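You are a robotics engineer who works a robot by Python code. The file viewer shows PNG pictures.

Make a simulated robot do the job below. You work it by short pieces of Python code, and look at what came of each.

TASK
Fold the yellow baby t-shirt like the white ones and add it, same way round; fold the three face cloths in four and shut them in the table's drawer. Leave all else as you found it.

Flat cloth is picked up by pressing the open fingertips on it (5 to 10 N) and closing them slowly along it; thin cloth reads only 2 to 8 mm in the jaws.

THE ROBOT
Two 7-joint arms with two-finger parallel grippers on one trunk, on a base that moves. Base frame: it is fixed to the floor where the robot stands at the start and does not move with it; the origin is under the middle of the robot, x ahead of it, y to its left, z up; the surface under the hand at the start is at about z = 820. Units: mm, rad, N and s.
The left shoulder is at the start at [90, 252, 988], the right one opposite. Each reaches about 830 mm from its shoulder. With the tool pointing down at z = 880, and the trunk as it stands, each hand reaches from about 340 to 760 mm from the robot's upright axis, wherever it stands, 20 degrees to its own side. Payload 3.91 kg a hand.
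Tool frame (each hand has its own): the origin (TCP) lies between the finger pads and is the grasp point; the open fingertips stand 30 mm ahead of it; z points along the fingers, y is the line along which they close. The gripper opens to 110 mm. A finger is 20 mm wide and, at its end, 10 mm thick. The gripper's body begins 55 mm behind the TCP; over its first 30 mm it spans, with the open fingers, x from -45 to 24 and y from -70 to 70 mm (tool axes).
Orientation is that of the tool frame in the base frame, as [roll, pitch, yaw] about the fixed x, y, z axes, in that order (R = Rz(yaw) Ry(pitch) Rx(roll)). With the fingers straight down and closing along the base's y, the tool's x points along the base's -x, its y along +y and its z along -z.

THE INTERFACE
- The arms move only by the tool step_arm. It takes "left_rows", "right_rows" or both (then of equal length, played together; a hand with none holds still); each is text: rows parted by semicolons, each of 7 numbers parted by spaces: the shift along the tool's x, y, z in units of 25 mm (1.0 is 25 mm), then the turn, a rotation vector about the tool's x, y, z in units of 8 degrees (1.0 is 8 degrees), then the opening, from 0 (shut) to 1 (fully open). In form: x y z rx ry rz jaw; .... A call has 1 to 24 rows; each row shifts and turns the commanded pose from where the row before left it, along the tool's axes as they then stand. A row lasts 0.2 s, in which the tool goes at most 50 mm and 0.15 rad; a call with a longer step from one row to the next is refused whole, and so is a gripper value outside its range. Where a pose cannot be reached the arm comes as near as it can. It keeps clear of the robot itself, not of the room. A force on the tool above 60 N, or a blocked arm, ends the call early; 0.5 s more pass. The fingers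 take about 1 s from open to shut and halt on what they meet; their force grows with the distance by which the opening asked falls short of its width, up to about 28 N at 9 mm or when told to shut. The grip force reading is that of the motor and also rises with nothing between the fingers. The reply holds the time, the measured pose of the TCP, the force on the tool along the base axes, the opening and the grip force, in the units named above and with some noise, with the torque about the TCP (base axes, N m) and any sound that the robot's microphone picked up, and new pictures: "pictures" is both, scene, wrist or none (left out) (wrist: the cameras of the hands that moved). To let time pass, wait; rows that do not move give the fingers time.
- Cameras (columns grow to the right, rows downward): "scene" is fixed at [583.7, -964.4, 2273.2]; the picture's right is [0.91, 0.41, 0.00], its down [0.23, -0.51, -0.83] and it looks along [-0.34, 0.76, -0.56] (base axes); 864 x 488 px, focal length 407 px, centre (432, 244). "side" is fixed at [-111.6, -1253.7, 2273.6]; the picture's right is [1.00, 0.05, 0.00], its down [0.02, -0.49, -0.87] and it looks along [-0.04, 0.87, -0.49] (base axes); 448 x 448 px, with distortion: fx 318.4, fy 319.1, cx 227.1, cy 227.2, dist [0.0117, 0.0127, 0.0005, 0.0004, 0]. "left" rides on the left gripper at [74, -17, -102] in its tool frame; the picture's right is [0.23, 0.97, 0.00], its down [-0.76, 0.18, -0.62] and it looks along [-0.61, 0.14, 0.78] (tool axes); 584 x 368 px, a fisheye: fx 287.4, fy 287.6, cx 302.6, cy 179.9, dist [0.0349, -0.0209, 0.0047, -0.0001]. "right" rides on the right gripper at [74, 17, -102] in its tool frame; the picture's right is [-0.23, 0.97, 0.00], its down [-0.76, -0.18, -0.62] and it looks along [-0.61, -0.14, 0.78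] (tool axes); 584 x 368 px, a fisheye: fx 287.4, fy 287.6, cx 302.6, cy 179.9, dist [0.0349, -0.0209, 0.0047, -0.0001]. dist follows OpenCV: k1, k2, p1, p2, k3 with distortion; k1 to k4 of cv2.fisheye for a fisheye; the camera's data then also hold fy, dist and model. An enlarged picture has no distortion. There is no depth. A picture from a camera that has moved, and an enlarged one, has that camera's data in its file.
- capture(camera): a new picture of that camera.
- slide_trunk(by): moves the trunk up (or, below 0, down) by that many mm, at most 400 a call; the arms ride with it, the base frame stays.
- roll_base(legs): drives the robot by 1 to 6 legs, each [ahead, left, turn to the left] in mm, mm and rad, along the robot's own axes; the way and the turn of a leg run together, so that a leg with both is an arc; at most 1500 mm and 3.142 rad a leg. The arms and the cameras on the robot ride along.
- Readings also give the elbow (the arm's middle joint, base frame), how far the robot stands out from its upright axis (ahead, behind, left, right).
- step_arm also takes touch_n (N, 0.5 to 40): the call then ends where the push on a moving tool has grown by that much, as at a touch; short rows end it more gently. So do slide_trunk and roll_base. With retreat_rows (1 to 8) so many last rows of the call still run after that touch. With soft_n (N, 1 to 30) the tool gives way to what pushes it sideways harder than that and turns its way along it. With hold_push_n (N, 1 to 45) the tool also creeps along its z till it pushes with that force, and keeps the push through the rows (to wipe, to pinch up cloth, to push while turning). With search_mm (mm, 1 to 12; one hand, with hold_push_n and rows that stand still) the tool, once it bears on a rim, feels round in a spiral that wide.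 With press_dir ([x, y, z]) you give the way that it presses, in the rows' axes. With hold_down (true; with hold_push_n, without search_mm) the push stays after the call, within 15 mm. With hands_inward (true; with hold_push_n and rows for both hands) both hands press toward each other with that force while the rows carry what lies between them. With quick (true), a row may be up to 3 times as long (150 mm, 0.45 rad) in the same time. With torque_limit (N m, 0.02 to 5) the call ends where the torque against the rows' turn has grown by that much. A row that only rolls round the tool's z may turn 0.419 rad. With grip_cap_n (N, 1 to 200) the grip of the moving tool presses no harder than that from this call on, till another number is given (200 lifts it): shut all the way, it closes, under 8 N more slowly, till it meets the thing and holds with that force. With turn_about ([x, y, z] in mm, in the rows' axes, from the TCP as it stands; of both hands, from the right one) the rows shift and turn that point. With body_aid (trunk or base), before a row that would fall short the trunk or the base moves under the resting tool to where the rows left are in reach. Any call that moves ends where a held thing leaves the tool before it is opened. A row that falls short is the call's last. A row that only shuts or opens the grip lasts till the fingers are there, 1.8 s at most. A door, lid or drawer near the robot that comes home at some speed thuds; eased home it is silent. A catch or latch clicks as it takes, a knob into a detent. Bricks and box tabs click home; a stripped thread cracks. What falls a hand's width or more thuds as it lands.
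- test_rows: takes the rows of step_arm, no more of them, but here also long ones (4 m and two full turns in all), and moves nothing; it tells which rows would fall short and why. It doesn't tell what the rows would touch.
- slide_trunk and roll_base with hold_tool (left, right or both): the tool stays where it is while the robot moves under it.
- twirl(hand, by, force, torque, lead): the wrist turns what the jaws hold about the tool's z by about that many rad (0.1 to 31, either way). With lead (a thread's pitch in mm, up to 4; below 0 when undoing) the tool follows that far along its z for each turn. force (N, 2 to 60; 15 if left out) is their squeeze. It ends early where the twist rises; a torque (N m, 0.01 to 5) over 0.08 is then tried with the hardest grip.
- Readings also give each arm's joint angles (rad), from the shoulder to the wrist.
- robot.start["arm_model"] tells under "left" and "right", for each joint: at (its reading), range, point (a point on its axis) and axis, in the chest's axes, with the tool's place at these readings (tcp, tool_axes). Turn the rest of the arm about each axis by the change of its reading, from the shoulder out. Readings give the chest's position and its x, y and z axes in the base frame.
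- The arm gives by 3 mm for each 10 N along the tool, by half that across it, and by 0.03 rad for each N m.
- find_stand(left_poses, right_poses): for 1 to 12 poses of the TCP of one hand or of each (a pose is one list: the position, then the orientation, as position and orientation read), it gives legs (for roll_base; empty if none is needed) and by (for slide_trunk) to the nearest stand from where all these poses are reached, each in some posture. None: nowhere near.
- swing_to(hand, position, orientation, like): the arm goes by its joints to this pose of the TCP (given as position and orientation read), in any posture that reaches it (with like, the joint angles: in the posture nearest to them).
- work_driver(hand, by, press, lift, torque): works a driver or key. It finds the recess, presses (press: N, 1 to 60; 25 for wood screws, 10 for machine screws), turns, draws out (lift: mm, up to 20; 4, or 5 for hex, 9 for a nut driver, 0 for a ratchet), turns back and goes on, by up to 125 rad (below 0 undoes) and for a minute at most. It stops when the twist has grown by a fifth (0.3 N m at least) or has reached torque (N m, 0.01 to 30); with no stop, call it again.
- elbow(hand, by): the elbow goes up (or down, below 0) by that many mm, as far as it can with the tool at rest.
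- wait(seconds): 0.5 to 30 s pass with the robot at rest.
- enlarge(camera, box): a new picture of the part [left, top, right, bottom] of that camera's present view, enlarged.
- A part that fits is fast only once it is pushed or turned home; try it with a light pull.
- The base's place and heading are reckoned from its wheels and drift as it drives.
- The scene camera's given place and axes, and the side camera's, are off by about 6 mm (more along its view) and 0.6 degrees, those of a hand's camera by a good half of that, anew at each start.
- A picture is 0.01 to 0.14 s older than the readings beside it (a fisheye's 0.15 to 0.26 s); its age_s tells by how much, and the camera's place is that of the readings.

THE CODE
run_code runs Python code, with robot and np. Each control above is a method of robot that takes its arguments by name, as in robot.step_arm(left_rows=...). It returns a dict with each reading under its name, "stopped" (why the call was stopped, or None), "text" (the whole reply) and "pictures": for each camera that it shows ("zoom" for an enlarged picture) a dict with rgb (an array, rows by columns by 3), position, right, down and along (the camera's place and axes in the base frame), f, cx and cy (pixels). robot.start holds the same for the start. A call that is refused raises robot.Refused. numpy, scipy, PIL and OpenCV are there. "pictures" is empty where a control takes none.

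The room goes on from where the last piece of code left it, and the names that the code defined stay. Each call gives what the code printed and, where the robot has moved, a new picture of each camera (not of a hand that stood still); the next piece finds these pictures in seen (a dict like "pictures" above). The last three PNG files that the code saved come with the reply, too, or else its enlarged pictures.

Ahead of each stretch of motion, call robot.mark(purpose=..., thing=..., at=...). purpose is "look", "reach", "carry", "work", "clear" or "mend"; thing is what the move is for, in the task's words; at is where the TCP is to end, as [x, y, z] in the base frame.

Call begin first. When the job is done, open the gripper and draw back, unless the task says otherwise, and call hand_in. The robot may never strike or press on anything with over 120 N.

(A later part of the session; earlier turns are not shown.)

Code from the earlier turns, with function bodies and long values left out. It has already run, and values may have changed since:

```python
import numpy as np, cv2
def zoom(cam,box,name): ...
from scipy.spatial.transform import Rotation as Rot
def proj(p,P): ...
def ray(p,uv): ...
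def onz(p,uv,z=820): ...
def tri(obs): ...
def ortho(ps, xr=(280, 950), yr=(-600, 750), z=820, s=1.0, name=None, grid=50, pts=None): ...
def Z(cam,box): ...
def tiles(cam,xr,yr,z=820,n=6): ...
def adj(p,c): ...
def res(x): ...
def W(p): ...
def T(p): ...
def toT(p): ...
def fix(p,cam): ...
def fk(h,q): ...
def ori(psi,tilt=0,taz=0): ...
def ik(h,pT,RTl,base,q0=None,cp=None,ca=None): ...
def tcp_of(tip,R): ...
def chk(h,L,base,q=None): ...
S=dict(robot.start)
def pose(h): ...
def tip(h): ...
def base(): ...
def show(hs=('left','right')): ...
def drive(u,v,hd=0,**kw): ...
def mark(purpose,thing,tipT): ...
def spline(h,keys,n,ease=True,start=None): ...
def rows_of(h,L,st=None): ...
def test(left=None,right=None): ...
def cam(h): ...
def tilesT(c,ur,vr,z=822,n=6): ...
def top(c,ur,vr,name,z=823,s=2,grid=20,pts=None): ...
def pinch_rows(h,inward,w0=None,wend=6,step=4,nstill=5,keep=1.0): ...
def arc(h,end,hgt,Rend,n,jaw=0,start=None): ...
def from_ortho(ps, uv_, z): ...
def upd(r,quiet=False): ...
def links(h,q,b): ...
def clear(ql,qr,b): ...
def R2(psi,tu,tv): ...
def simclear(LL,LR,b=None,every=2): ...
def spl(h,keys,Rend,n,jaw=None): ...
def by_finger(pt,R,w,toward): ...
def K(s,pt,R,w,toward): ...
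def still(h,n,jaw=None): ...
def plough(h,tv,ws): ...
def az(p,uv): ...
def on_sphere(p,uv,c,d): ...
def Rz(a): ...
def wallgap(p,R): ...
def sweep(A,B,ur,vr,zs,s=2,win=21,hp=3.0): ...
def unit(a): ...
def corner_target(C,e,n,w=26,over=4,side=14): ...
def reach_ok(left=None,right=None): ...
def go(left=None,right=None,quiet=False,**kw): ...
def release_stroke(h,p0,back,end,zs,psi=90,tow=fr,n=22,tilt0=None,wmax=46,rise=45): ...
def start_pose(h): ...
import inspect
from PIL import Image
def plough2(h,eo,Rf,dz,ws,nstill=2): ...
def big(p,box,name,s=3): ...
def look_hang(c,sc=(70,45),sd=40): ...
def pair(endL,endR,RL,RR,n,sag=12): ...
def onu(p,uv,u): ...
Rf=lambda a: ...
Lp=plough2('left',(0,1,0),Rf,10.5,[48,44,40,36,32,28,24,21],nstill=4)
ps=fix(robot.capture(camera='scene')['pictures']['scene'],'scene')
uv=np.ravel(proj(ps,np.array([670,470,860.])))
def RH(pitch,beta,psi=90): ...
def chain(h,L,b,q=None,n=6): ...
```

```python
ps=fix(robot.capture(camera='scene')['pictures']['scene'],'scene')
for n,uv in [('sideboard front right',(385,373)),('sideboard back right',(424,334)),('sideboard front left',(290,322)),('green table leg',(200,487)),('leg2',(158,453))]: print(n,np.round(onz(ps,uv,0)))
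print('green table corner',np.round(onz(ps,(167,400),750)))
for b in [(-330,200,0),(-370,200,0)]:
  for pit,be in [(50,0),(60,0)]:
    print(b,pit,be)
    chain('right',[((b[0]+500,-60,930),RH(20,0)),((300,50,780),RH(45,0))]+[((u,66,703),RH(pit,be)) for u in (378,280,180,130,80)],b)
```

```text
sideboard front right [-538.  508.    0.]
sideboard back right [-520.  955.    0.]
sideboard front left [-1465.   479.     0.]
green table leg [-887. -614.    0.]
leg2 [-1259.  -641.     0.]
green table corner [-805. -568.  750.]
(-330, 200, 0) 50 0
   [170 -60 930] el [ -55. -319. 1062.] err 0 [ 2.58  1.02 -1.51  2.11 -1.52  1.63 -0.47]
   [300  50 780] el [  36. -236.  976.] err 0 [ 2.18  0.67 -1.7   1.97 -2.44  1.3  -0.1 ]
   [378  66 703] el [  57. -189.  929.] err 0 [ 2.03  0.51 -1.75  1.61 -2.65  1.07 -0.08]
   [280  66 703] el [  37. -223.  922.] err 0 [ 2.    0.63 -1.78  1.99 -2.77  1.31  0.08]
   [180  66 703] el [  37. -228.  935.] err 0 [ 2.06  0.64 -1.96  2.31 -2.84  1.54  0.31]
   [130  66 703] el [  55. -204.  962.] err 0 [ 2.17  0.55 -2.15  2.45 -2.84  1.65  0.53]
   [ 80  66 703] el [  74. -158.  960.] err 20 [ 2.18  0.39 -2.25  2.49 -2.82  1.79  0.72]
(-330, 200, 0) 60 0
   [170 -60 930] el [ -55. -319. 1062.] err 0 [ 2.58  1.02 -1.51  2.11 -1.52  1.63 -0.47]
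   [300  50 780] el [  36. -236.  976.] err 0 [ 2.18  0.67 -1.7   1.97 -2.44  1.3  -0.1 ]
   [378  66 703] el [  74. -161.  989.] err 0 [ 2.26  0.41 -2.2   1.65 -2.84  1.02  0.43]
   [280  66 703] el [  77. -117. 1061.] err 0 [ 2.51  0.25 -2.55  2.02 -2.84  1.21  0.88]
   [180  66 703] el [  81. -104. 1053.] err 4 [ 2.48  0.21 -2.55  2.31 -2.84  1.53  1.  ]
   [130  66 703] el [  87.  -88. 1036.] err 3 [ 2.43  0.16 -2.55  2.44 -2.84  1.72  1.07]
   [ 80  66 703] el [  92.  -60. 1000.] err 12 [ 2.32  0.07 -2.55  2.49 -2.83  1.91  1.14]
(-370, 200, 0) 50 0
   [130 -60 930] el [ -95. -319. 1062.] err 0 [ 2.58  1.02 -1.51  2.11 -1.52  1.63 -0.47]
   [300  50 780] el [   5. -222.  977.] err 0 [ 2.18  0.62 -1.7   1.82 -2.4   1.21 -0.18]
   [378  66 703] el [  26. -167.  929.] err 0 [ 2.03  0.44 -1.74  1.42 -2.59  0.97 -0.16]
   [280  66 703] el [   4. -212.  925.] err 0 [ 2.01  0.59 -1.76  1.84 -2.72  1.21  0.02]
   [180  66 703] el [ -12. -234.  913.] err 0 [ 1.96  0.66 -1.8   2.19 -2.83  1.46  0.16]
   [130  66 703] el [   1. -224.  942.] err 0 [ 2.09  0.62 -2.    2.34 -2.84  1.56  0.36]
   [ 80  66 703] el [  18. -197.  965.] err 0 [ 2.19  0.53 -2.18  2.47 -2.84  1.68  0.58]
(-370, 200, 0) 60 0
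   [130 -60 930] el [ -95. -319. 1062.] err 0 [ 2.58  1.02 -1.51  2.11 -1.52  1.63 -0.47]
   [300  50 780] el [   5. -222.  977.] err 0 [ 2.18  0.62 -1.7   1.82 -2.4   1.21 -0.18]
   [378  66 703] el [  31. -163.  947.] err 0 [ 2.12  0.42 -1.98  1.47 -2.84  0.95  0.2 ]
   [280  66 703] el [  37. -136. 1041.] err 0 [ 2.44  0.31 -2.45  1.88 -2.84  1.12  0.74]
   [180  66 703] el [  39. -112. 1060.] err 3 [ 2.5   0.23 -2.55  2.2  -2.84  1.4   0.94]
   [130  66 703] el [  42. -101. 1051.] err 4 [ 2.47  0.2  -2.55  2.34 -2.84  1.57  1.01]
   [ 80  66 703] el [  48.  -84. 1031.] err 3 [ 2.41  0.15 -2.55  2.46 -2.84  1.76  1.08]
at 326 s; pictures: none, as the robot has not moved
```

```python
b=(-330,180,0)
chain('right',[((b[0]+500,-80,930),RH(20,5)),((300,40,780),RH(45,15))]+[((u,66,703),RH(50,18)) for u in (378,280,180,130,80)],b)
LL=spline('left',[(.5,(655,462,955),None,0),(1,(610,430,985),R2(180,0,-15),0)],8)
test(LL)
go(LL,quiet=True)
mark('carry','orange face cloth',(610-451,430-114,985))
drive(-330,180,0); show()
```

```text
[170 -80 930] el [ -67. -349. 1054.] err 0 [ 2.56  1.07 -1.5   2.11 -1.49  1.56 -0.53]
   [300  40 780] el [   9. -290.  953.] err 0 [ 2.07  0.8  -1.58  1.99 -2.39  1.01 -0.26]
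   [378  66 703] el [  34. -241.  904.] err 0 [ 1.92  0.62 -1.61  1.6  -2.58  0.72 -0.29]
   [280  66 703] el [  -0. -281.  890.] err 0 [ 1.83  0.77 -1.59  2.   -2.78  0.93 -0.11]
   [180  66 703] el [ -86. -288.  787.] err 15 [ 1.23  0.78 -1.02  2.32 -2.84  1.22 -0.44]
   [130  66 703] el [-130. -285.  756.] err 29 [ 1.01  0.76 -0.82  2.46 -2.84  1.31 -0.56]
   [ 80  66 703] el [-345.   52.  695.] err 46 [ 0.2  -0.38 -0.01  2.49 -2.84  1.28 -2.03]
left 8 rows, max step [21.605  0.026]
every row is in reach
>> None ['stops so far: 1']
>> None ['stops so far: 1']
t 331.0 base [-332.5  183.8    0.2] chest [-253.  179.  999.]
left tip [161.7 317.9 983.8] psi -179.7 z [ 0.   -0.26 -0.97] w 12.7 grip 26.0 F [-0.1  0.3 -0.5] q [ 2.5   0.68 -1.32  1.76  2.   -1.71  1.19] el [  22.  621. 1074.]
right tip [ 115.2 -122.6  990.4] psi 90.2 z [ 0.08  0.   -1.  ] w 30.9 grip 0.1 F [-0.   0.1 -0.1] q [ 2.7   1.06 -1.46  1.97 -1.18  1.92 -0.58] el [ -70. -347. 1080.]
left tip [161.7 317.9 983.8] psi -179.7 z [ 0.   -0.26 -0.97] w 12.7 grip 26.0 F [-0.1  0.3 -0.5] q [ 2.5   0.68 -1.32  1.76  2.   -1.71  1.19] el [  22.  621. 1074.]
right tip [ 115.2 -122.6  990.4] psi 90.2 z [ 0.08  0.   -1.  ] w 30.9 grip 0.1 F [-0.   0.1 -0.1] q [ 2.7   1.06 -1.46  1.97 -1.18  1.92 -0.58] el [ -70. -347. 1080.]
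at 331 s; pictures: scene, right, left, side
```

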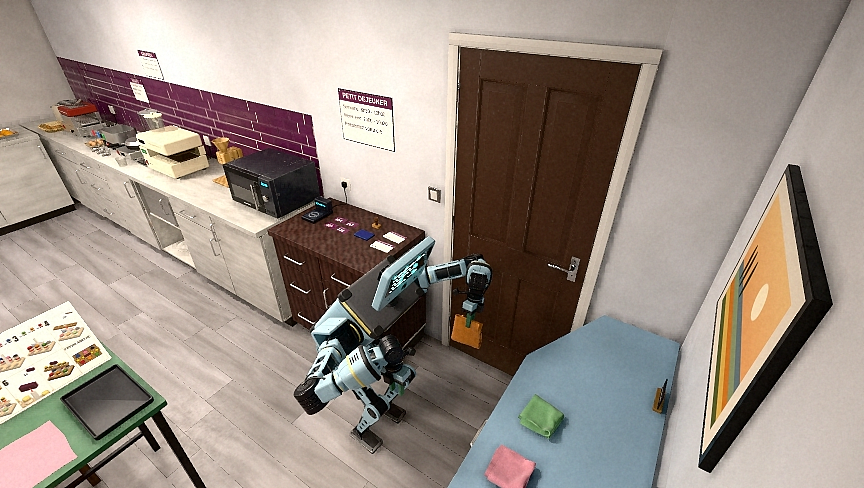

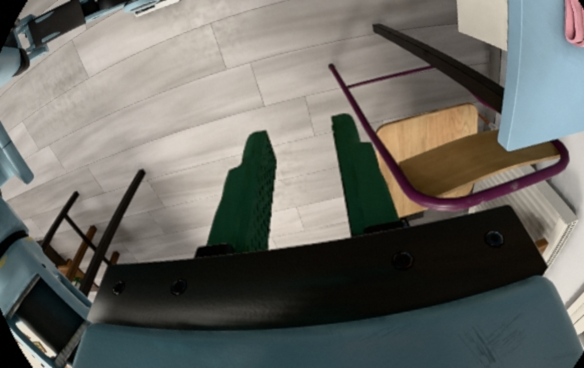

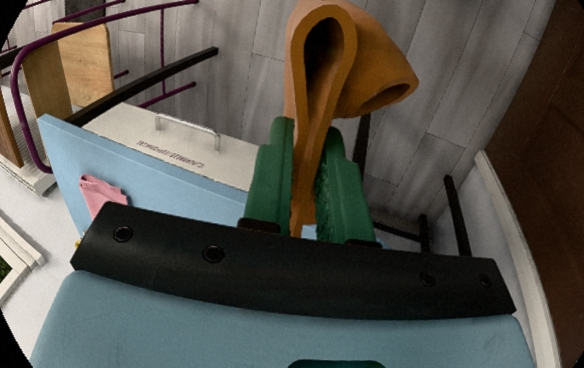

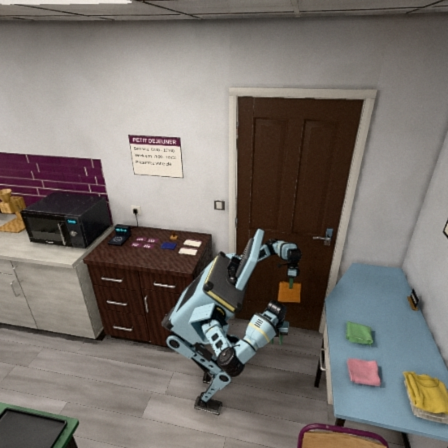

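```python
dl=toT(zoom('left',[70,70,260,200],'a.png'))
ps=fix(robot.capture(camera='side')['pictures']['side'],'side'); uv=np.ravel(proj(ps,np.array([380,65,730.])))
db=fix(zoom('side',[int(uv[0]-40),int(uv[1]-40),int(uv[0]+40),int(uv[1]+40)],'b.png'),'side')
ps=fix(robot.capture(camera='scene')['pictures']['scene'],'scene'); uv=np.ravel(proj(ps,np.array([380,65,720.])))
da=fix(zoom('scene',[int(uv[0]-50),int(uv[1]-30),int(uv[0]+50),min(488,int(uv[1]+30))],'c.png'),'scene')
```

```text
a.png 2.15 times; it has an f, cx and cy of its own (584, 584, 3)
b.png 5.62 times; it has an f, cx and cy of its own (448, 448, 3)
c.png 8.13 times; it has an f, cx and cy of its own (488, 864, 3)
at 332 s; pictures: a.png, b.png, c.png
```

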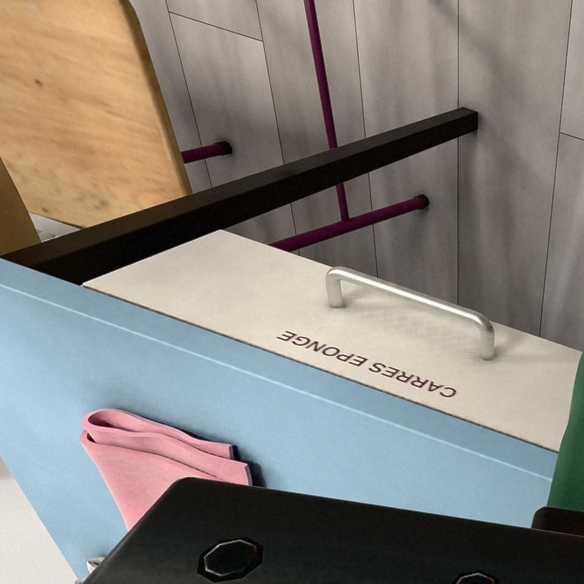

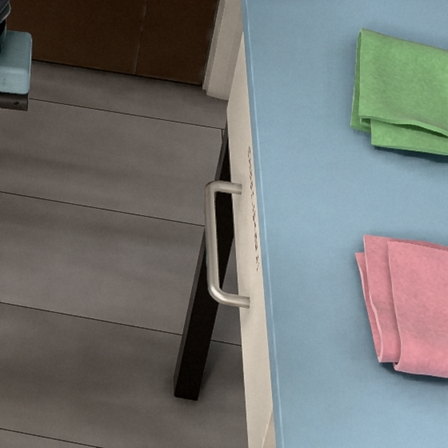

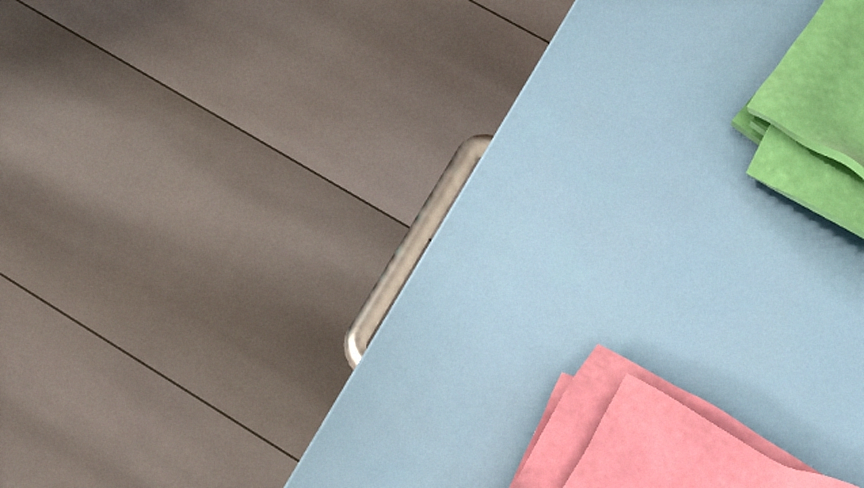

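```python
for n,a,b_ in [('post r',(336,305),(248,302)),('post l',(488,356),(241,189)),('corner r',(332,269),(214,296)),('corner l',(487,319),(210,185))]:
    X,er=tri([(dl,a),(db,b_)]); print(n,np.round(X,1),np.round(er,1))
for n,uv in [('bottom r',(220,230)),('top r',(83,285)),('table edge r',(5,290)),('table edge low',(5,260))]: print(n,np.round(onu(dl,uv,400)))
for pit,be in [(45,0),(45,15),(50,10),(40,20),(50,25)]:
    Rh=RH(pit,be); zh=Rh[:,2]; bar=np.array([366,66,711.])
    L=spl('right',[(.6,(280,20,830),None,30),(1,bar-zh*30,None,26)],Rh,10)+[(bar+zh*13,Rh,26)]+[(bar+zh*13-[d,0,0],Rh,0) for d in range(40,330,40)]
    print(pit,be); test(None,L)
```

```text
post r [399.2  -5.5 712.9] [0.1 0.1]
post l [399.1 134.6 711.1] [1.3 1.3]
corner r [366.   -5.5 712.5] [0.4 0.4]
corner l [365.7 132.1 711.1] [2.9 2.9]
bottom r [ 400. -162.  664.]
top r [ 400. -158.  794.]
table edge r [ 400. -185.  827.]
table edge low [ 400. -222.  798.]
45 0
right 19 rows, max step [51.928  0.088]
right hand would fall short: row 19 (row 19: joint 4 at its end (1 is at the shoulder); short by 37.0 mm and 0.0 rad; the last pose is in reach with the trunk moved by 50.0 mm; with body_aid the robot looks for a place from which the rows are in reach)
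45 15
right 19 rows, max step [51.558  0.093]
right hand would fall short: row 17, 18, 19 (row 17: joint 5 at its end (1 is at the shoulder); short by 14.0 mm and 0.0 rad; the last pose is in reach with the trunk moved by 100.0 mm; with body_aid the robot looks for a place from which the rows are in reach)
50 10
right 19 rows, max step [51.626  0.101]
right hand would fall short: row 16, 17, 18, 19 (row 16: joint 5 at its end (1 is at the shoulder); short by 33.0 mm and 0.0 rad; the last pose is in reach with the trunk moved by 50.0 mm; with body_aid the robot looks for a place from which the rows are in reach)
40 20
right 19 rows, max step [51.529  0.088]
right hand would fall short: row 18, 19 (row 18: joint 4 at its end (1 is at the shoulder); short by 16.0 mm and 0.0 rad; the last pose is in reach with the trunk moved by 100.0 mm; with body_aid the robot looks for a place from which the rows are in reach)
50 25
right 19 rows, max step [51.377  0.111]
right hand would fall short: row 17, 18, 19 (row 17: joint 5 at its end (1 is at the shoulder); short by 5.0 mm and 0.0 rad; the last pose is in reach with the trunk moved by 50.0 mm; with body_aid the robot looks for a place from which the rows are in reach)
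at 332 s; pictures: scene, side
```

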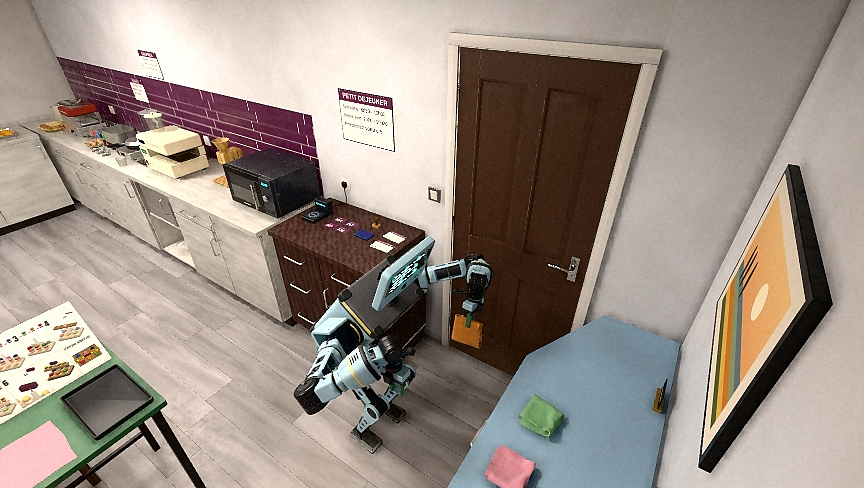

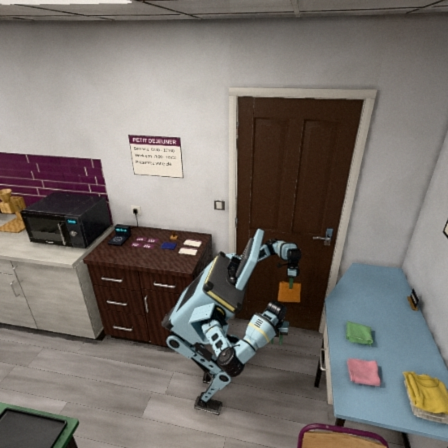

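```python
Rh=RH(45,0); zh=Rh[:,2]; bar=np.array([366,64,712.])
L=spl('right',[(.6,(270,20,835),None,30),(1,bar-zh*25,None,25)],Rh,14)
test(None,L); simclear(still('left',14),L)
mark('reach','drawer handle',bar+zh*13)
go(None,L)
hr=toT(zoom('right',[150,0,450,250],'a.png'))
ps=fix(robot.capture(camera='side')['pictures']['side'],'side'); uv=np.ravel(proj(ps,np.array([360,65,730.])))
db2=fix(zoom('side',[int(uv[0]-22),int(uv[1]-22),int(uv[0]+22),int(uv[1]+22)],'b.png'),'side')
```

```text
right 14 rows, max step [36.077  0.063]
every row is in reach
[(0, 0, 0, 275), (2, 0, 0, 235), (4, 0, 0, 198), (6, 0, 0, 181), (8, 0, 0, 189), (10, 0, 0, 195), (12, 0, 0, 212), (13, 0, 0, 221)]
[ 2.5   0.67 -1.32  1.73  1.99 -1.71  1.18] [ 2.13  0.51 -1.78  1.7  -2.48  1.15 -0.09]
>> None ['stops so far: 1']
t 335.5 base [-333.   183.7    0.2] chest [-255.  179. 1000.]
left tip [160.6 317.4 984.3] psi -179.7 z [ 0.01 -0.26 -0.97] w 12.7 grip 25.3 F [-0.9  0.4 -0.6] q [ 2.5   0.68 -1.32  1.76  1.99 -1.71  1.19] el [  21.  621. 1075.]
right tip [347.4  64.2 730.6] psi 90.0 z [ 0.71  0.   -0.71] w 25.0 grip 0.0 F [-1.6 -1.  -0.7] q [ 2.14  0.51 -1.79  1.73 -2.48  1.17 -0.06] el [  67. -209.  961.]
a.png 1.53 times; it has an f, cx and cy of its own (584, 584, 3)
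b.png 10.21 times; it has an f, cx and cy of its own (448, 448, 3)
at 336 s; pictures: scene, right, side, a.png, b.png
```

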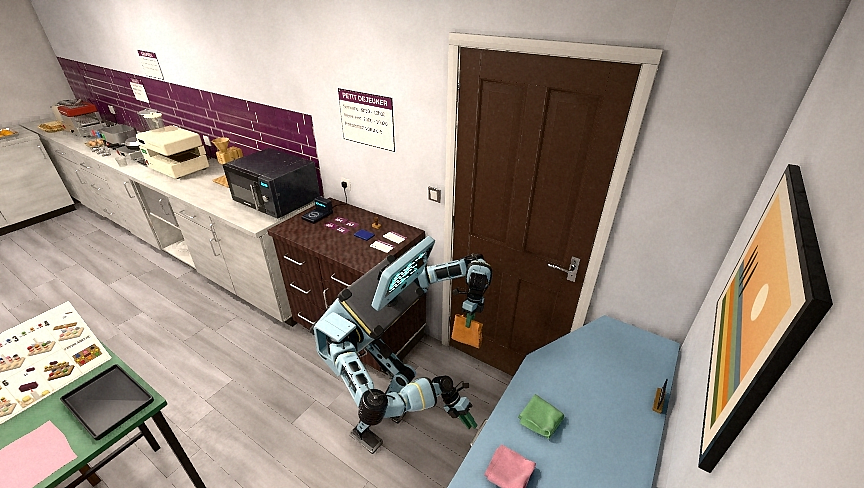

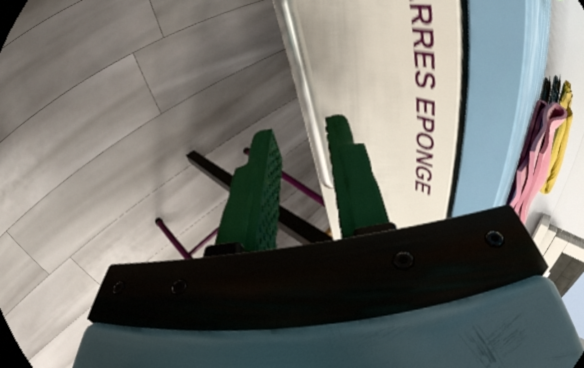

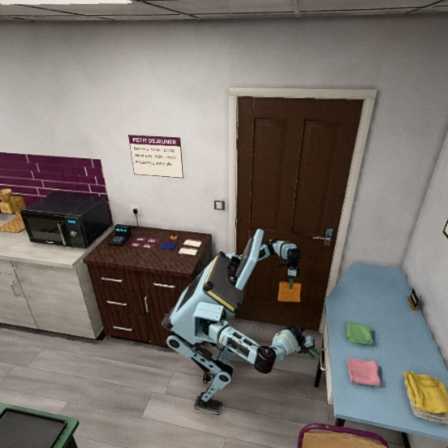

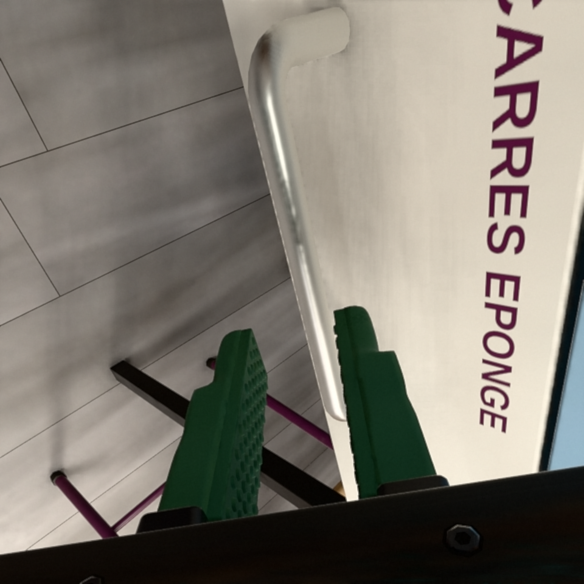

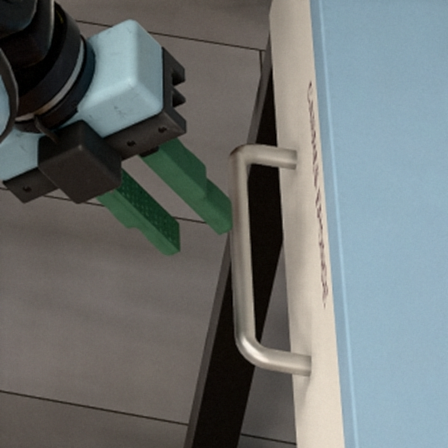

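```python
p,R=pose('right'); tr=tip('right')
for n,a,b_ in [('post l',(341,29),(294,160)),('corner l',(260,45),(237,152))]:
    X,er=tri([(hr,a),(db2,b_)]); print(n,np.round(X,1),np.round(er,1),np.round(R.T@(X-tr),1))
# bar axis ray at mid
for uv in [(285,180),(305,280),(322,360)]:
    for z in (708,712,716): print(uv,z,np.round(onz(hr,uv,z),1),np.round(R.T@(onz(hr,uv,z)-tr),1))
for sx in(-10,10):
  for sy in(-17.5,17.5): print(sx,sy,np.round(np.ravel(proj(db2,tr+R@[sx,sy,0]))), np.round(np.ravel(proj(hr,tr+R@[sx,sy,0]))))
print(np.round(np.ravel(proj(db2,bar))))
```

```text
post l [402.6 138.9 713.3] [5.2 5.2] [74.6 26.6 51.4]
corner l [371.4 140.7 709.3] [5.1 5.1] [76.4  1.8 32.2]
(285, 180) 708 [376.1 107.  708. ] [42.7  4.2 36.3]
(285, 180) 712 [372.6 108.  712. ] [43.7  4.6 31. ]
(285, 180) 716 [369.1 108.9 716. ] [44.7  4.9 25.8]
(305, 280) 708 [374.6  70.9 708. ] [ 6.6  3.2 35.2]
(305, 280) 712 [371.1  73.  712. ] [ 8.8  3.6 29.9]
(305, 280) 716 [367.7  75.1 716. ] [10.9  4.  24.7]
(322, 360) 708 [373.6  33.6 708. ] [-30.7   2.6  34.4]
(322, 360) 712 [370.2  36.9 712. ] [-27.4   3.   29.2]
(322, 360) 716 [366.8  40.2 716. ] [-24.1   3.4  24. ]
-10 -17.5 [186. 247.] [260. 375.]
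-10 17.5 [237. 225.] [357. 356.]
10 -17.5 [185. 218.] [243. 326.]
10 17.5 [236. 196.] [347. 304.]
[240. 250.]
at 336 s; pictures: none, as the robot has not moved
```

```python
g=tr+R@np.array([0,3.5,43.5])
r=go(None,spline('right',[(.35,tr+R@np.array([0,3.5,14]),Rh,25),(1,g,Rh,24)],6),touch_n=8)
if r['stopped'] is None:
    go(None,still('right',1,8)+still('right',2,0))
hr=toT(zoom('right',[150,0,450,250],'a.png'))
```

```text
>> None ['stops so far: 1']
t 337.6 base [-326.6  178.5    0.5] chest [-255.  179. 1000.]
left tip [160.5 317.5 984.2] psi -179.7 z [ 0.   -0.26 -0.97] w 12.7 grip 25.7 F [-0.7  0.4 -0.8] q [ 2.5   0.68 -1.32  1.76  2.   -1.71  1.19] el [  21.  621. 1075.]
right tip [380.3  63.9 701.7] psi 90.1 z [ 0.71  0.   -0.71] w 25.0 grip 0.0 F [-1.7 -1.1 -0.7] q [ 2.1   0.45 -1.81  1.56 -2.48  1.06 -0.1 ] el [  73. -191.  948.]
>> None ['stops so far: 1']
t 338.8 base [-326.5  178.6    0.5] chest [-255.  179. 1000.]
left tip [160.4 317.6 984.2] psi -179.7 z [ 0.01 -0.26 -0.97] w 12.7 grip 25.5 F [-0.6  0.3 -0.6] q [ 2.5   0.68 -1.32  1.76  2.   -1.71  1.19] el [  21.  621. 1075.]
right tip [381.8  63.7 704.1] psi 90.1 z [ 0.71 -0.   -0.7 ] w 10.8 grip 25.2 F [ 1.  -1.3  2.4] q [ 2.1   0.45 -1.81  1.56 -2.5   1.06 -0.1 ] el [  74. -190.  948.]
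a.png 1.53 times; it has an f, cx and cy of its own (584, 584, 3)
at 339 s; pictures: scene, right, side, a.png
```

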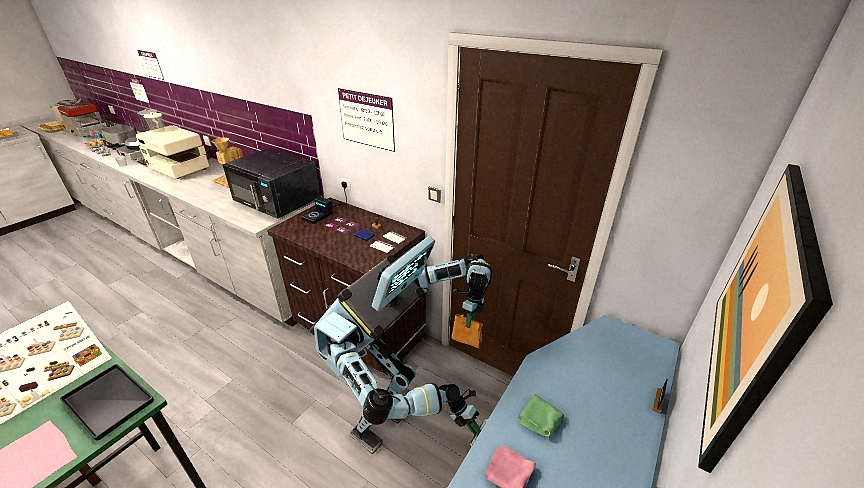

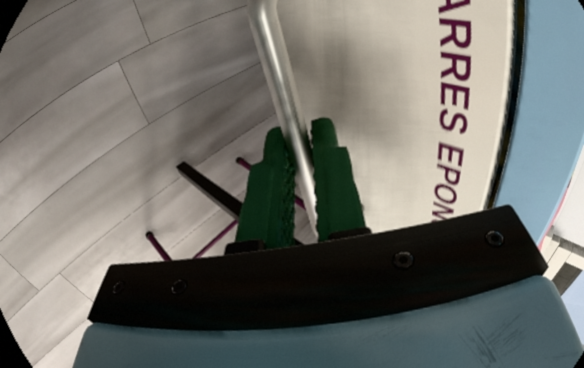

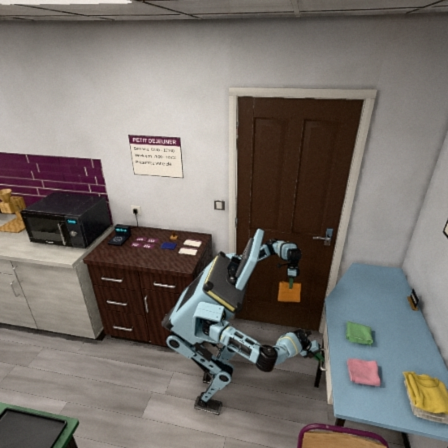

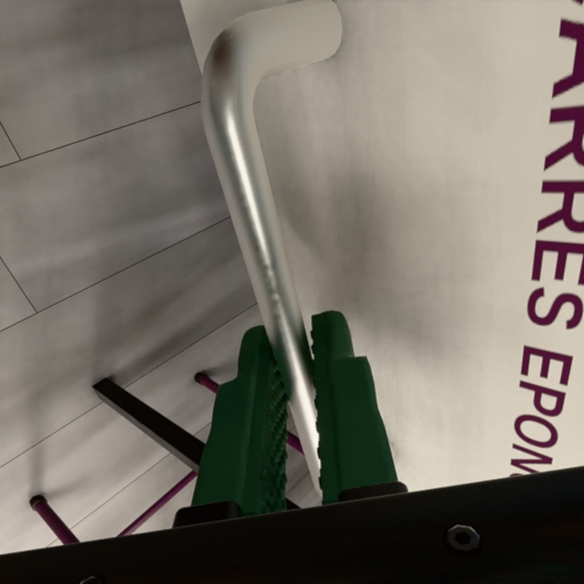

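```python
t0=start_pose('right')[0]+30*start_pose('right')[1][:,2]
mark('work','drawer',t0-[260,0,0])
L=spline('right',[(1,t0-[190,0,0],None,0)],14)
r=go(None,L,soft_n=10); print(r['text'][:600])
```

```text
>> None ['stops so far: 1']
t 342.0 base [-326.6  178.5    0.5] chest [-255.  179. 1000.]
left tip [160.5 317.  984.3] psi -179.7 z [ 0.   -0.26 -0.97] w 12.7 grip 25.0 F [-0.8  0.4 -0.5] q [ 2.5   0.68 -1.32  1.76  2.   -1.71  1.19] el [  21.  621. 1075.]
right tip [191.8  61.3 703.7] psi 89.9 z [ 0.71 -0.   -0.7 ] w 10.8 grip 25.6 F [ 0.9 -6.8 -0.6] q [ 2.02  0.61 -1.84  2.25 -2.72  1.54  0.22] el [  47. -238.  925.]
t: 342.0
left_position: [211.2, 294.1, 1013.3]
left_orientation: [-2.883, 0.003, 2.983]
left_force: [-0.7, 0.5, -0.5]
left_wrist_torque: [-0.13, -0.09, 0.03]
left_width: 12.7
left_grasp_force: 25.0
left_joint angles: [2.499, 0.684, -1.316, 1.759, 1.995, -1.709, 1.19]
left_elbow: [121.9, 609.2, 1075.0]
right_position: [178.2, 32.7, 724.8]
right_orientation: [2.351, 0.003, 1.405]
right_force: [-0.2, -6.9, -0.6]
right_wrist_torque: [-0.12, -0.37, 0.09]
right_width: 10.8
right_grasp_force: 25.6
right_joint angles: [2.016, 0.614, -1.836, 2.253, -2.716, 1.536, 0.22]
right_elbow: [7.1, -242.8, 925.0]
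at 342 s; pictures: scene, right, side
```

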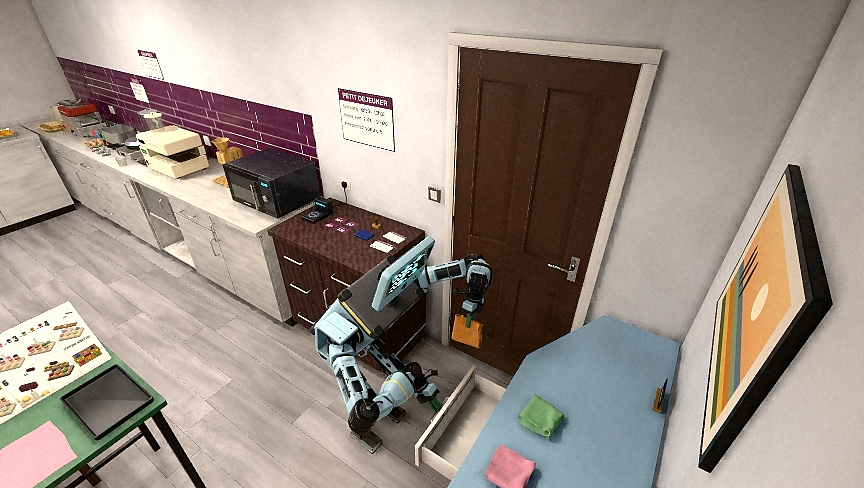

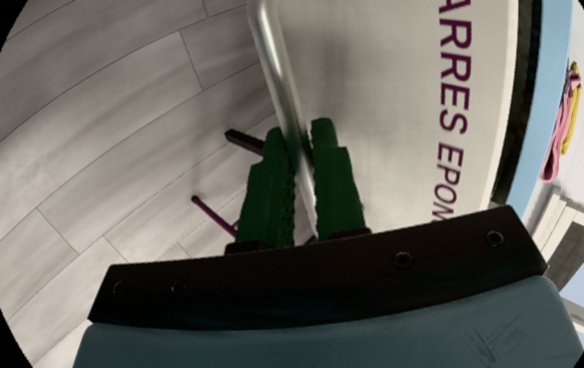

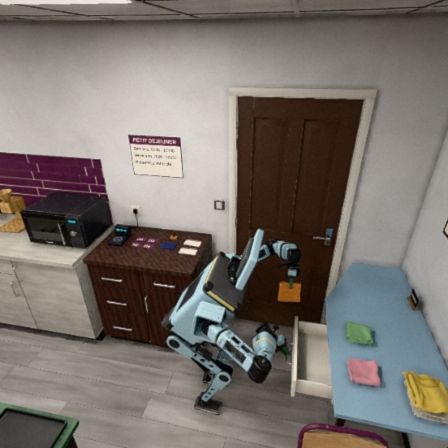

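```python
t0=tip('right')
L=spline('right',[(1,t0-[75,2,0],None,0)],6)
test(None,L)
r=go(None,L,soft_n=10,touch_n=15)
ps=fix(robot.capture(camera='side')['pictures']['side'],'side'); uv=np.ravel(proj(ps,np.array([280,65,730.])))
db=fix(zoom('side',[int(uv[0]-48),int(uv[1]-48),int(uv[0]+48),int(uv[1]+48)],'b.png'),'side')
ps=fix(robot.capture(camera='scene')['pictures']['scene'],'scene'); uv=np.ravel(proj(ps,np.array([280,65,730.])))
da=fix(zoom('scene',[int(uv[0]-90),int(uv[1]-62),int(uv[0]+90),min(488,int(uv[1]+62))],'a.png'),'scene')
pl=cam('left'); Image.fromarray(pl['rgb']).resize((1168,736),Image.BICUBIC).save('c.png')
```

```text
right 6 rows, max step [15.283  0.   ]
every row is in reach
>> None ['stops so far: 1']
t 345.4 base [-326.6  178.5    0.5] chest [-254.  179. 1000.]
left tip [160.6 317.2 984.2] psi -179.7 z [ 0.   -0.26 -0.97] w 12.7 grip 25.7 F [-0.8  0.3 -0.6] q [ 2.5   0.68 -1.32  1.76  2.   -1.71  1.19] el [  21.  621. 1075.]
right tip [117.8  60.1 703.3] psi 89.9 z [ 0.71 -0.   -0.7 ] w 10.8 grip 25.9 F [ 1.5 -4.4 -2.6] q [ 1.94  0.59 -1.87  2.46 -2.8   1.75  0.33] el [  44. -233.  903.]
b.png 4.68 times; it has an f, cx and cy of its own (448, 448, 3)
a.png 3.94 times; it has an f, cx and cy of its own (488, 864, 3)
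at 345 s; pictures: scene, right, side, b.png, a.png, c.png
```

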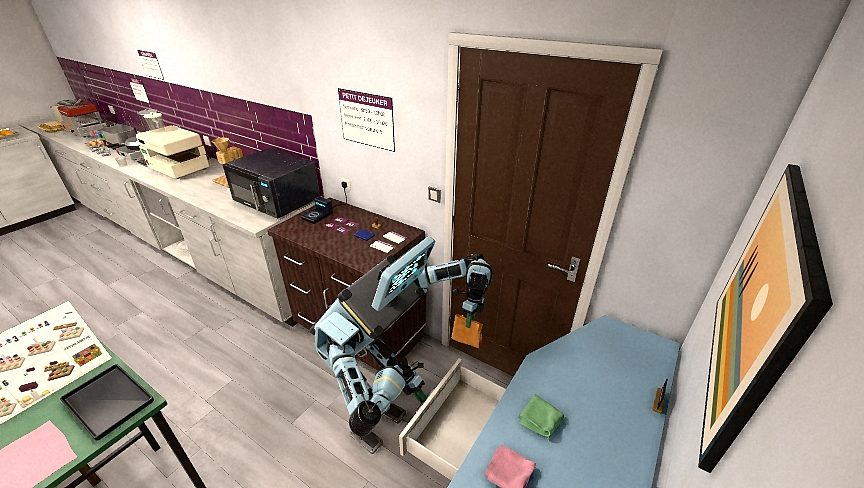

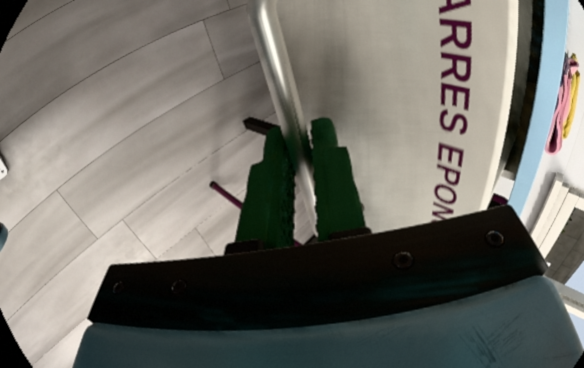

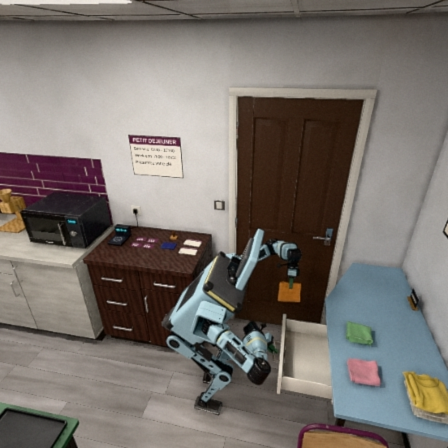

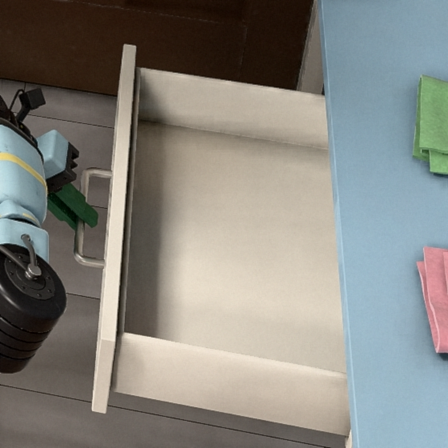

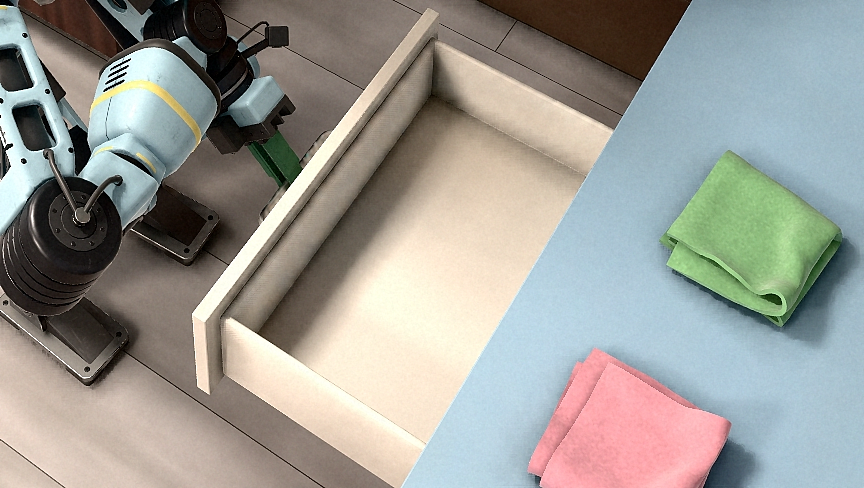

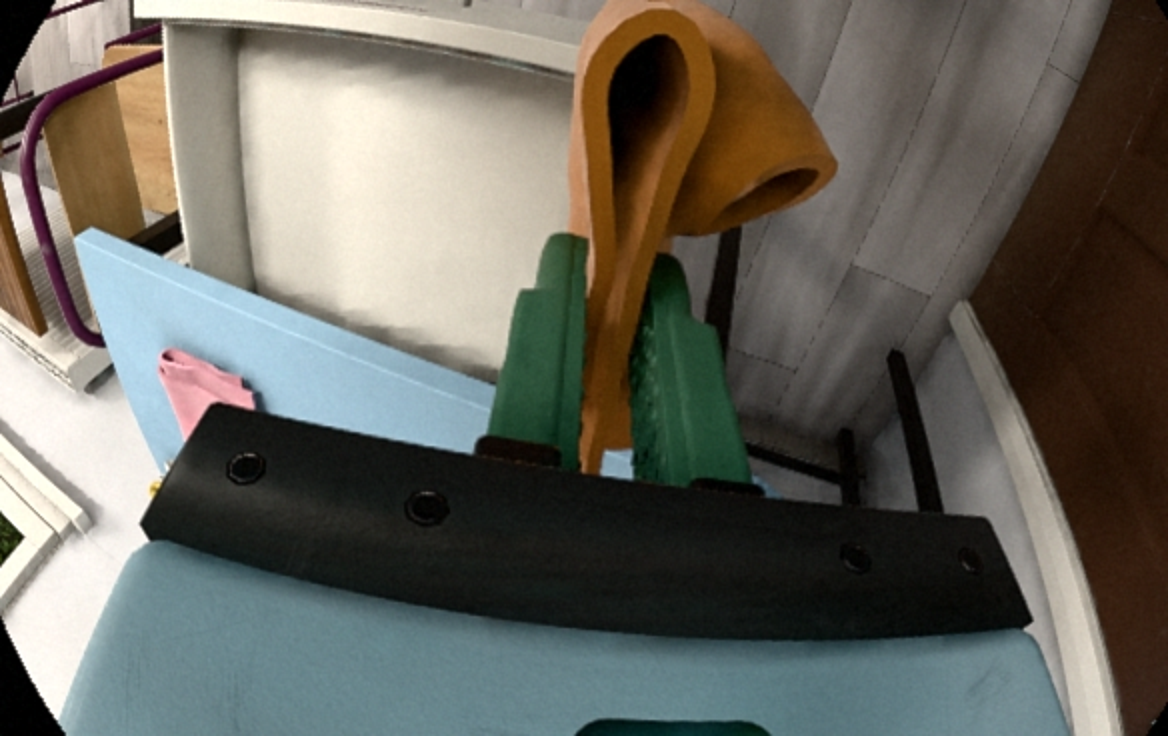

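```python
for n,a,b_ in [('floor left front',(433,96),(140,120)),('wall top left front',(437,42),(141,69)),('wall top right front',(228,319),(124,334)),('panel top l out',(430,9),(124,44)),('panel top l in',(438,13),(136,46)),('panel top r out',(193,312),(99,339)),('panel top r in',(205,320),(112,341)),('right wall bottom',(224,375),(112,392))]:
    X,er=tri([(da,a),(db,b_)]); print(n,np.round(X,1),np.round(er,1))
print('panel top r in',tri([(pl,(82,8)),(db,(112,341))]))
for z in (655,665,675,685): print(z,np.round(onz(pl,(120,20),z)),np.round(onz(pl,(127,144),z)),'|',np.round(onz(db,(140,120),z)),np.round(onz(db,(325,149),z)),'|',np.round(onz(da,(433,96),z)),np.round(onz(da,(290,291),z)))
for z in (755,765,775): print(z,np.round(onz(pl,(84,20),z)),np.round(onz(pl,(94,130),z)),'|',np.round(onz(db,(124,334),z)),np.round(onz(db,(345,374),z)),np.round(onz(db,(141,69),z)),np.round(onz(db,(324,96),z)))
```

```text
floor left front [168.1 256.7 690. ] [0.5 0.5]
wall top left front [161.9 269.8 770.5] [0.5 0.5]
wall top right front [ 161.7 -142.7  772.8] [0.3 0.3]
panel top l out [136.3 296.2 785.7] [0.7 0.7]
panel top l in [151.8 287.5 795.3] [0.5 0.5]
panel top r out [ 133.9 -162.5  784.7] [0.7 0.7]
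panel top r in [ 148.4 -162.1  784.4] [0.4 0.4]
right wall bottom [ 156.6 -147.3  673.8] [0. 0.]
panel top r in (array([ 154.10394838, -150.70614284,  769.31174177]), [5.071966213220789, 5.071966213220688])
655 [ 205. -167.  655.] [ 525. -169.  655.] | [170. 289. 655.] [422. 290. 655.] | [155. 282. 655.] [154. -24. 655.]
665 [ 202. -156.  665.] [ 516. -158.  665.] | [169. 280. 665.] [420. 280. 665.] | [159. 275. 665.] [158. -29. 665.]
675 [ 200. -145.  675.] [ 506. -147.  675.] | [169. 270. 675.] [418. 271. 675.] | [162. 268. 675.] [161. -35. 675.]
685 [ 197. -135.  685.] [ 496. -136.  685.] | [169. 261. 685.] [416. 261. 685.] | [166. 261. 685.] [165. -40. 685.]
755 [ 185. -164.  755.] [ 429. -168.  755.] | [ 162. -129.  755.] [ 405. -129.  755.] [162. 286. 755.] [406. 287. 755.]
765 [ 183. -151.  765.] [ 419. -154.  765.] | [ 162. -137.  765.] [ 403. -136.  765.] [162. 276. 765.] [404. 277. 765.]
775 [ 180. -137.  775.] [ 410. -140.  775.] | [ 161. -144.  775.] [ 401. -143.  775.] [161. 266. 775.] [402. 267. 775.]
at 345 s; pictures: none, as the robot has not moved
```

```python
p,R=pose('right'); bc=tip('right')-13*R[:,2]; print(bc)
def hpath(bc,d,p0,p1,n,jaw=0):
    L=[]
    for i in range(1,n+1):
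        t=i/n; Rn=RH(p0+(p1-p0)*min(1,t*1.15),0); L.append((bc+np.array([-d*t,-d*t*.016,0])+13*Rn[:,2],Rn,jaw))
    return L
for d,p1 in [(60,30),(60,25),(65,22)]:
    print(d,p1); test(None,hpath(bc,d,45,p1,8))
```

```text
[108.62679595  60.12323076 712.41770029]
60 30
right 8 rows, max step [7.501 0.041]
right hand would fall short: row 5, 7, 8 (row 5: joint 4 at its end (1 is at the shoulder); short by 6.0 mm and 0.035 rad; the last pose is in reach with the trunk moved by 50.0 mm; with body_aid the robot looks for a place from which the rows are in reach)
60 25
right 8 rows, max step [7.501 0.053]
right hand would fall short: row 8 (row 8: joint 4 at its end (1 is at the shoulder); short by 5.0 mm and 0.0 rad; the last pose is in reach with the trunk moved by 50.0 mm; with body_aid the robot looks for a place from which the rows are in reach)
65 22
right 8 rows, max step [8.126 0.061]
every row is in reach
at 345 s; pictures: scene, side
```

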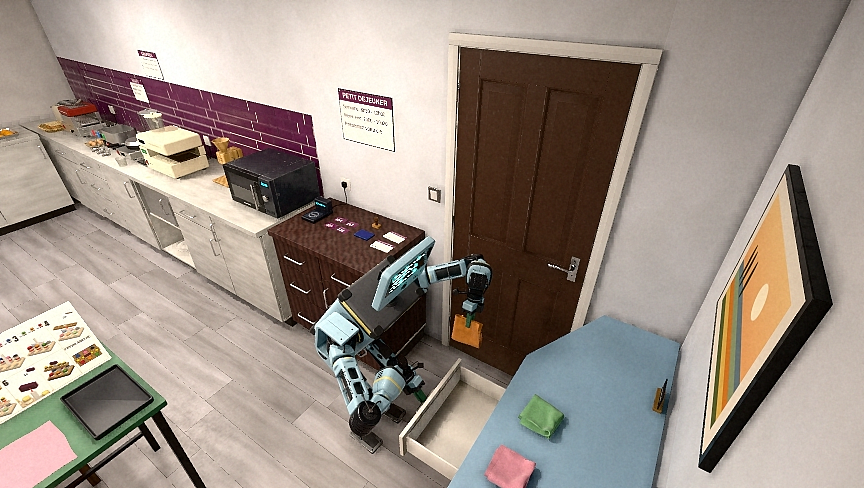

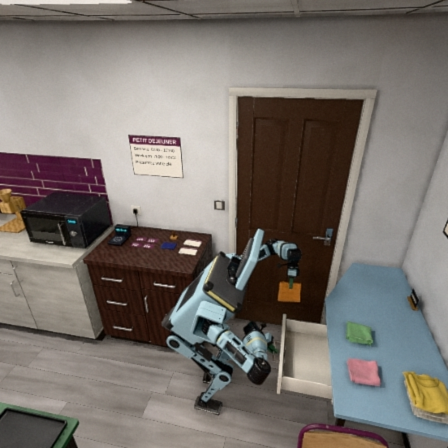

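```python
L=hpath(bc,58,45,24,8,jaw=15)
test(None,L)
r=go(None,L,touch_n=14)
ps=fix(robot.capture(camera='side')['pictures']['side'],'side'); uv=np.ravel(proj(ps,np.array([220,65,730.])))
db=fix(zoom('side',[int(uv[0]-48),int(uv[1]-48),int(uv[0]+48),int(uv[1]+48)],'b.png'),'side')
ps=fix(robot.capture(camera='scene')['pictures']['scene'],'scene'); uv=np.ravel(proj(ps,np.array([220,65,730.])))
da=fix(zoom('scene',[int(uv[0]-90),int(uv[1]-62),int(uv[0]+90),min(488,int(uv[1]+62))],'a.png'),'scene')
```

```text
right 8 rows, max step [7.251 0.056]
every row is in reach
>> stopped in row 8 (right hand): the force on the tool changed by as much as was asked; the commanded pose now lies on the row's line, as far along as the tool got ['stops so far: 1', "stopped in row 8 (right hand): the force on the tool changed by as much as was asked; the commanded pose now lies on the row's line, as far along as the tool got"]
t 348.1 base [-326.7  178.5    0.5] chest [-254.  179. 1000.]
left tip [160.6 317.5 984.1] psi -179.7 z [ 0.   -0.26 -0.97] w 12.7 grip 25.1 F [-0.5  0.2 -0.3] q [ 2.5   0.68 -1.32  1.76  2.   -1.71  1.19] el [  21.  621. 1075.]
right tip [ 64.6  61.2 703.5] psi 90.1 z [ 0.42  0.   -0.91] w 16.2 grip 2.7 F [ 2.9 -0.   3.6] q [ 1.94  0.62 -1.68  2.49 -2.32  1.71  0.28] el [  41. -241.  910.]
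b.png 4.68 times; it has an f, cx and cy of its own (448, 448, 3)
a.png 3.94 times; it has an f, cx and cy of its own (488, 864, 3)
at 348 s; pictures: scene, right, side, b.png, a.png
```

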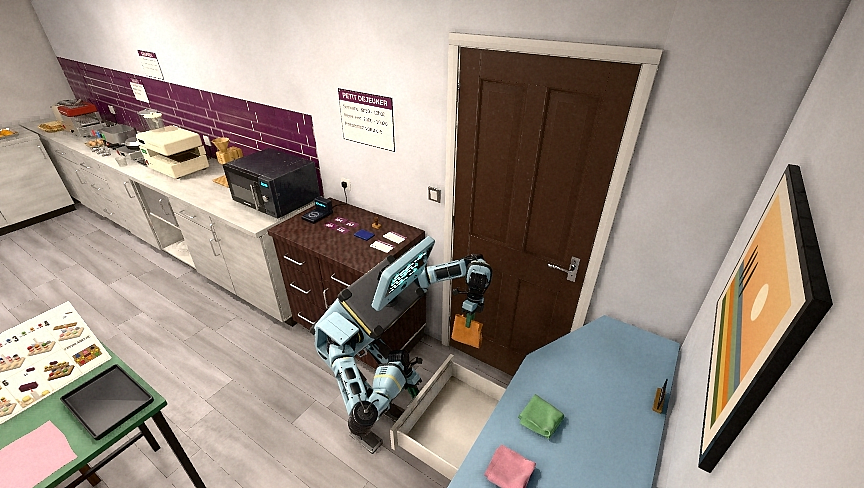

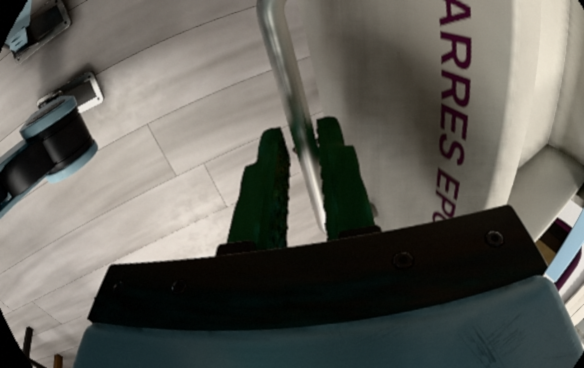

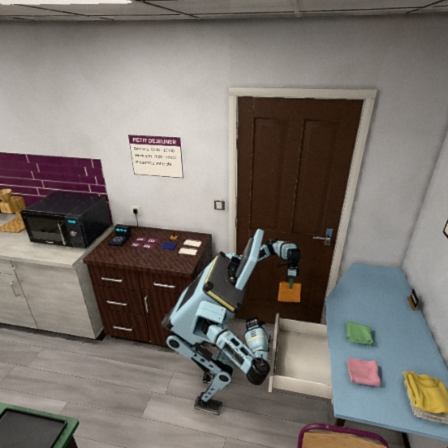

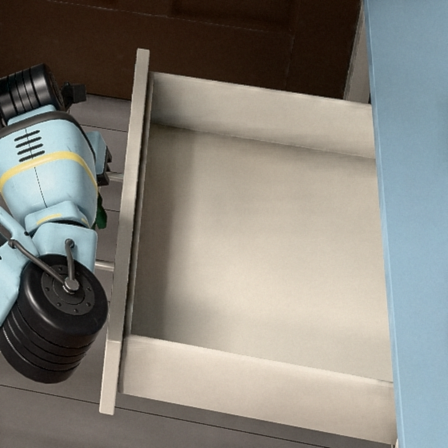

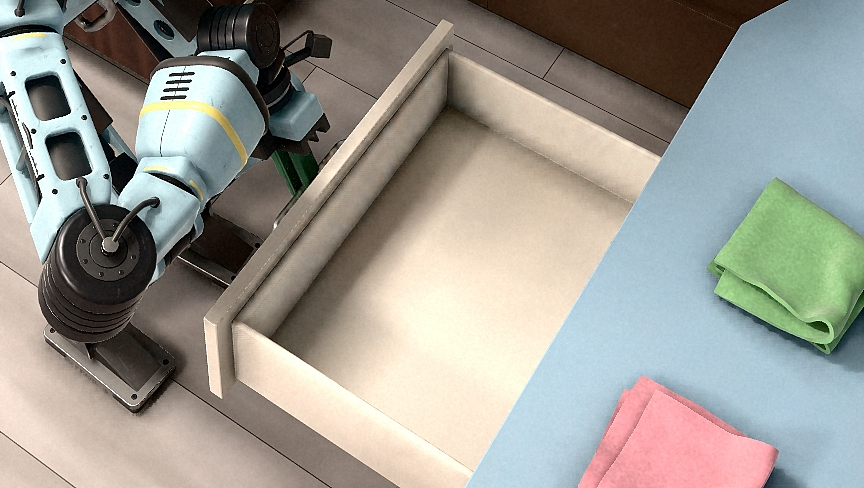

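```python
print('floor corner',tri([(da,(447,105)),(db,(151,123))]), tri([(da,(450,52)),(db,(153,72))]))
t0=tip('right')
LR=spline('right',[(.08,t0+[0,0,1],RH(23,0),24),(.22,t0+[-3,-2,32],RH(12,0),26),(.45,(85,10,835),R2(110,5,0),36),(1,(300,-130,935),R2(180,5,0),50)],18)
LL=spline('left',[(.2,(166,308,982),None,0),(.65,(195,160,925),R2(180,0,-15),0),(1,(198,98,835),R2(180,0,-15),0)],18)
test(LL,LR); simclear(LL,LR)
```

```text
floor corner (array([119.50497191, 261.08080361, 685.80950332]), [0.2499238300617099, 0.24992383006201835]) (array([115.27701088, 269.72082639, 771.39171271]), [1.0059271280608386, 1.0059271280610578])
left 18 rows, max step [31.512  0.001]
right 18 rows, max step [38.199  0.154]
every row is in reach
[(0, 0, 0, 266), (2, 0, 0, 251), (4, 0, 0, 214), (6, 0, 0, 172), (8, 0, 0, 134), (10, 0, 0, 98), (12, 0, 0, 80), (14, 0, 0, 94), (16, 0, 0, 126), (17, 0, 0, 140)]
[ 2.3   0.12 -1.52  1.43  1.73 -1.39  1.31] [ 2.34  0.71 -1.27  1.3  -1.63  1.9  -2.55]
at 348 s; pictures: scene, side
```

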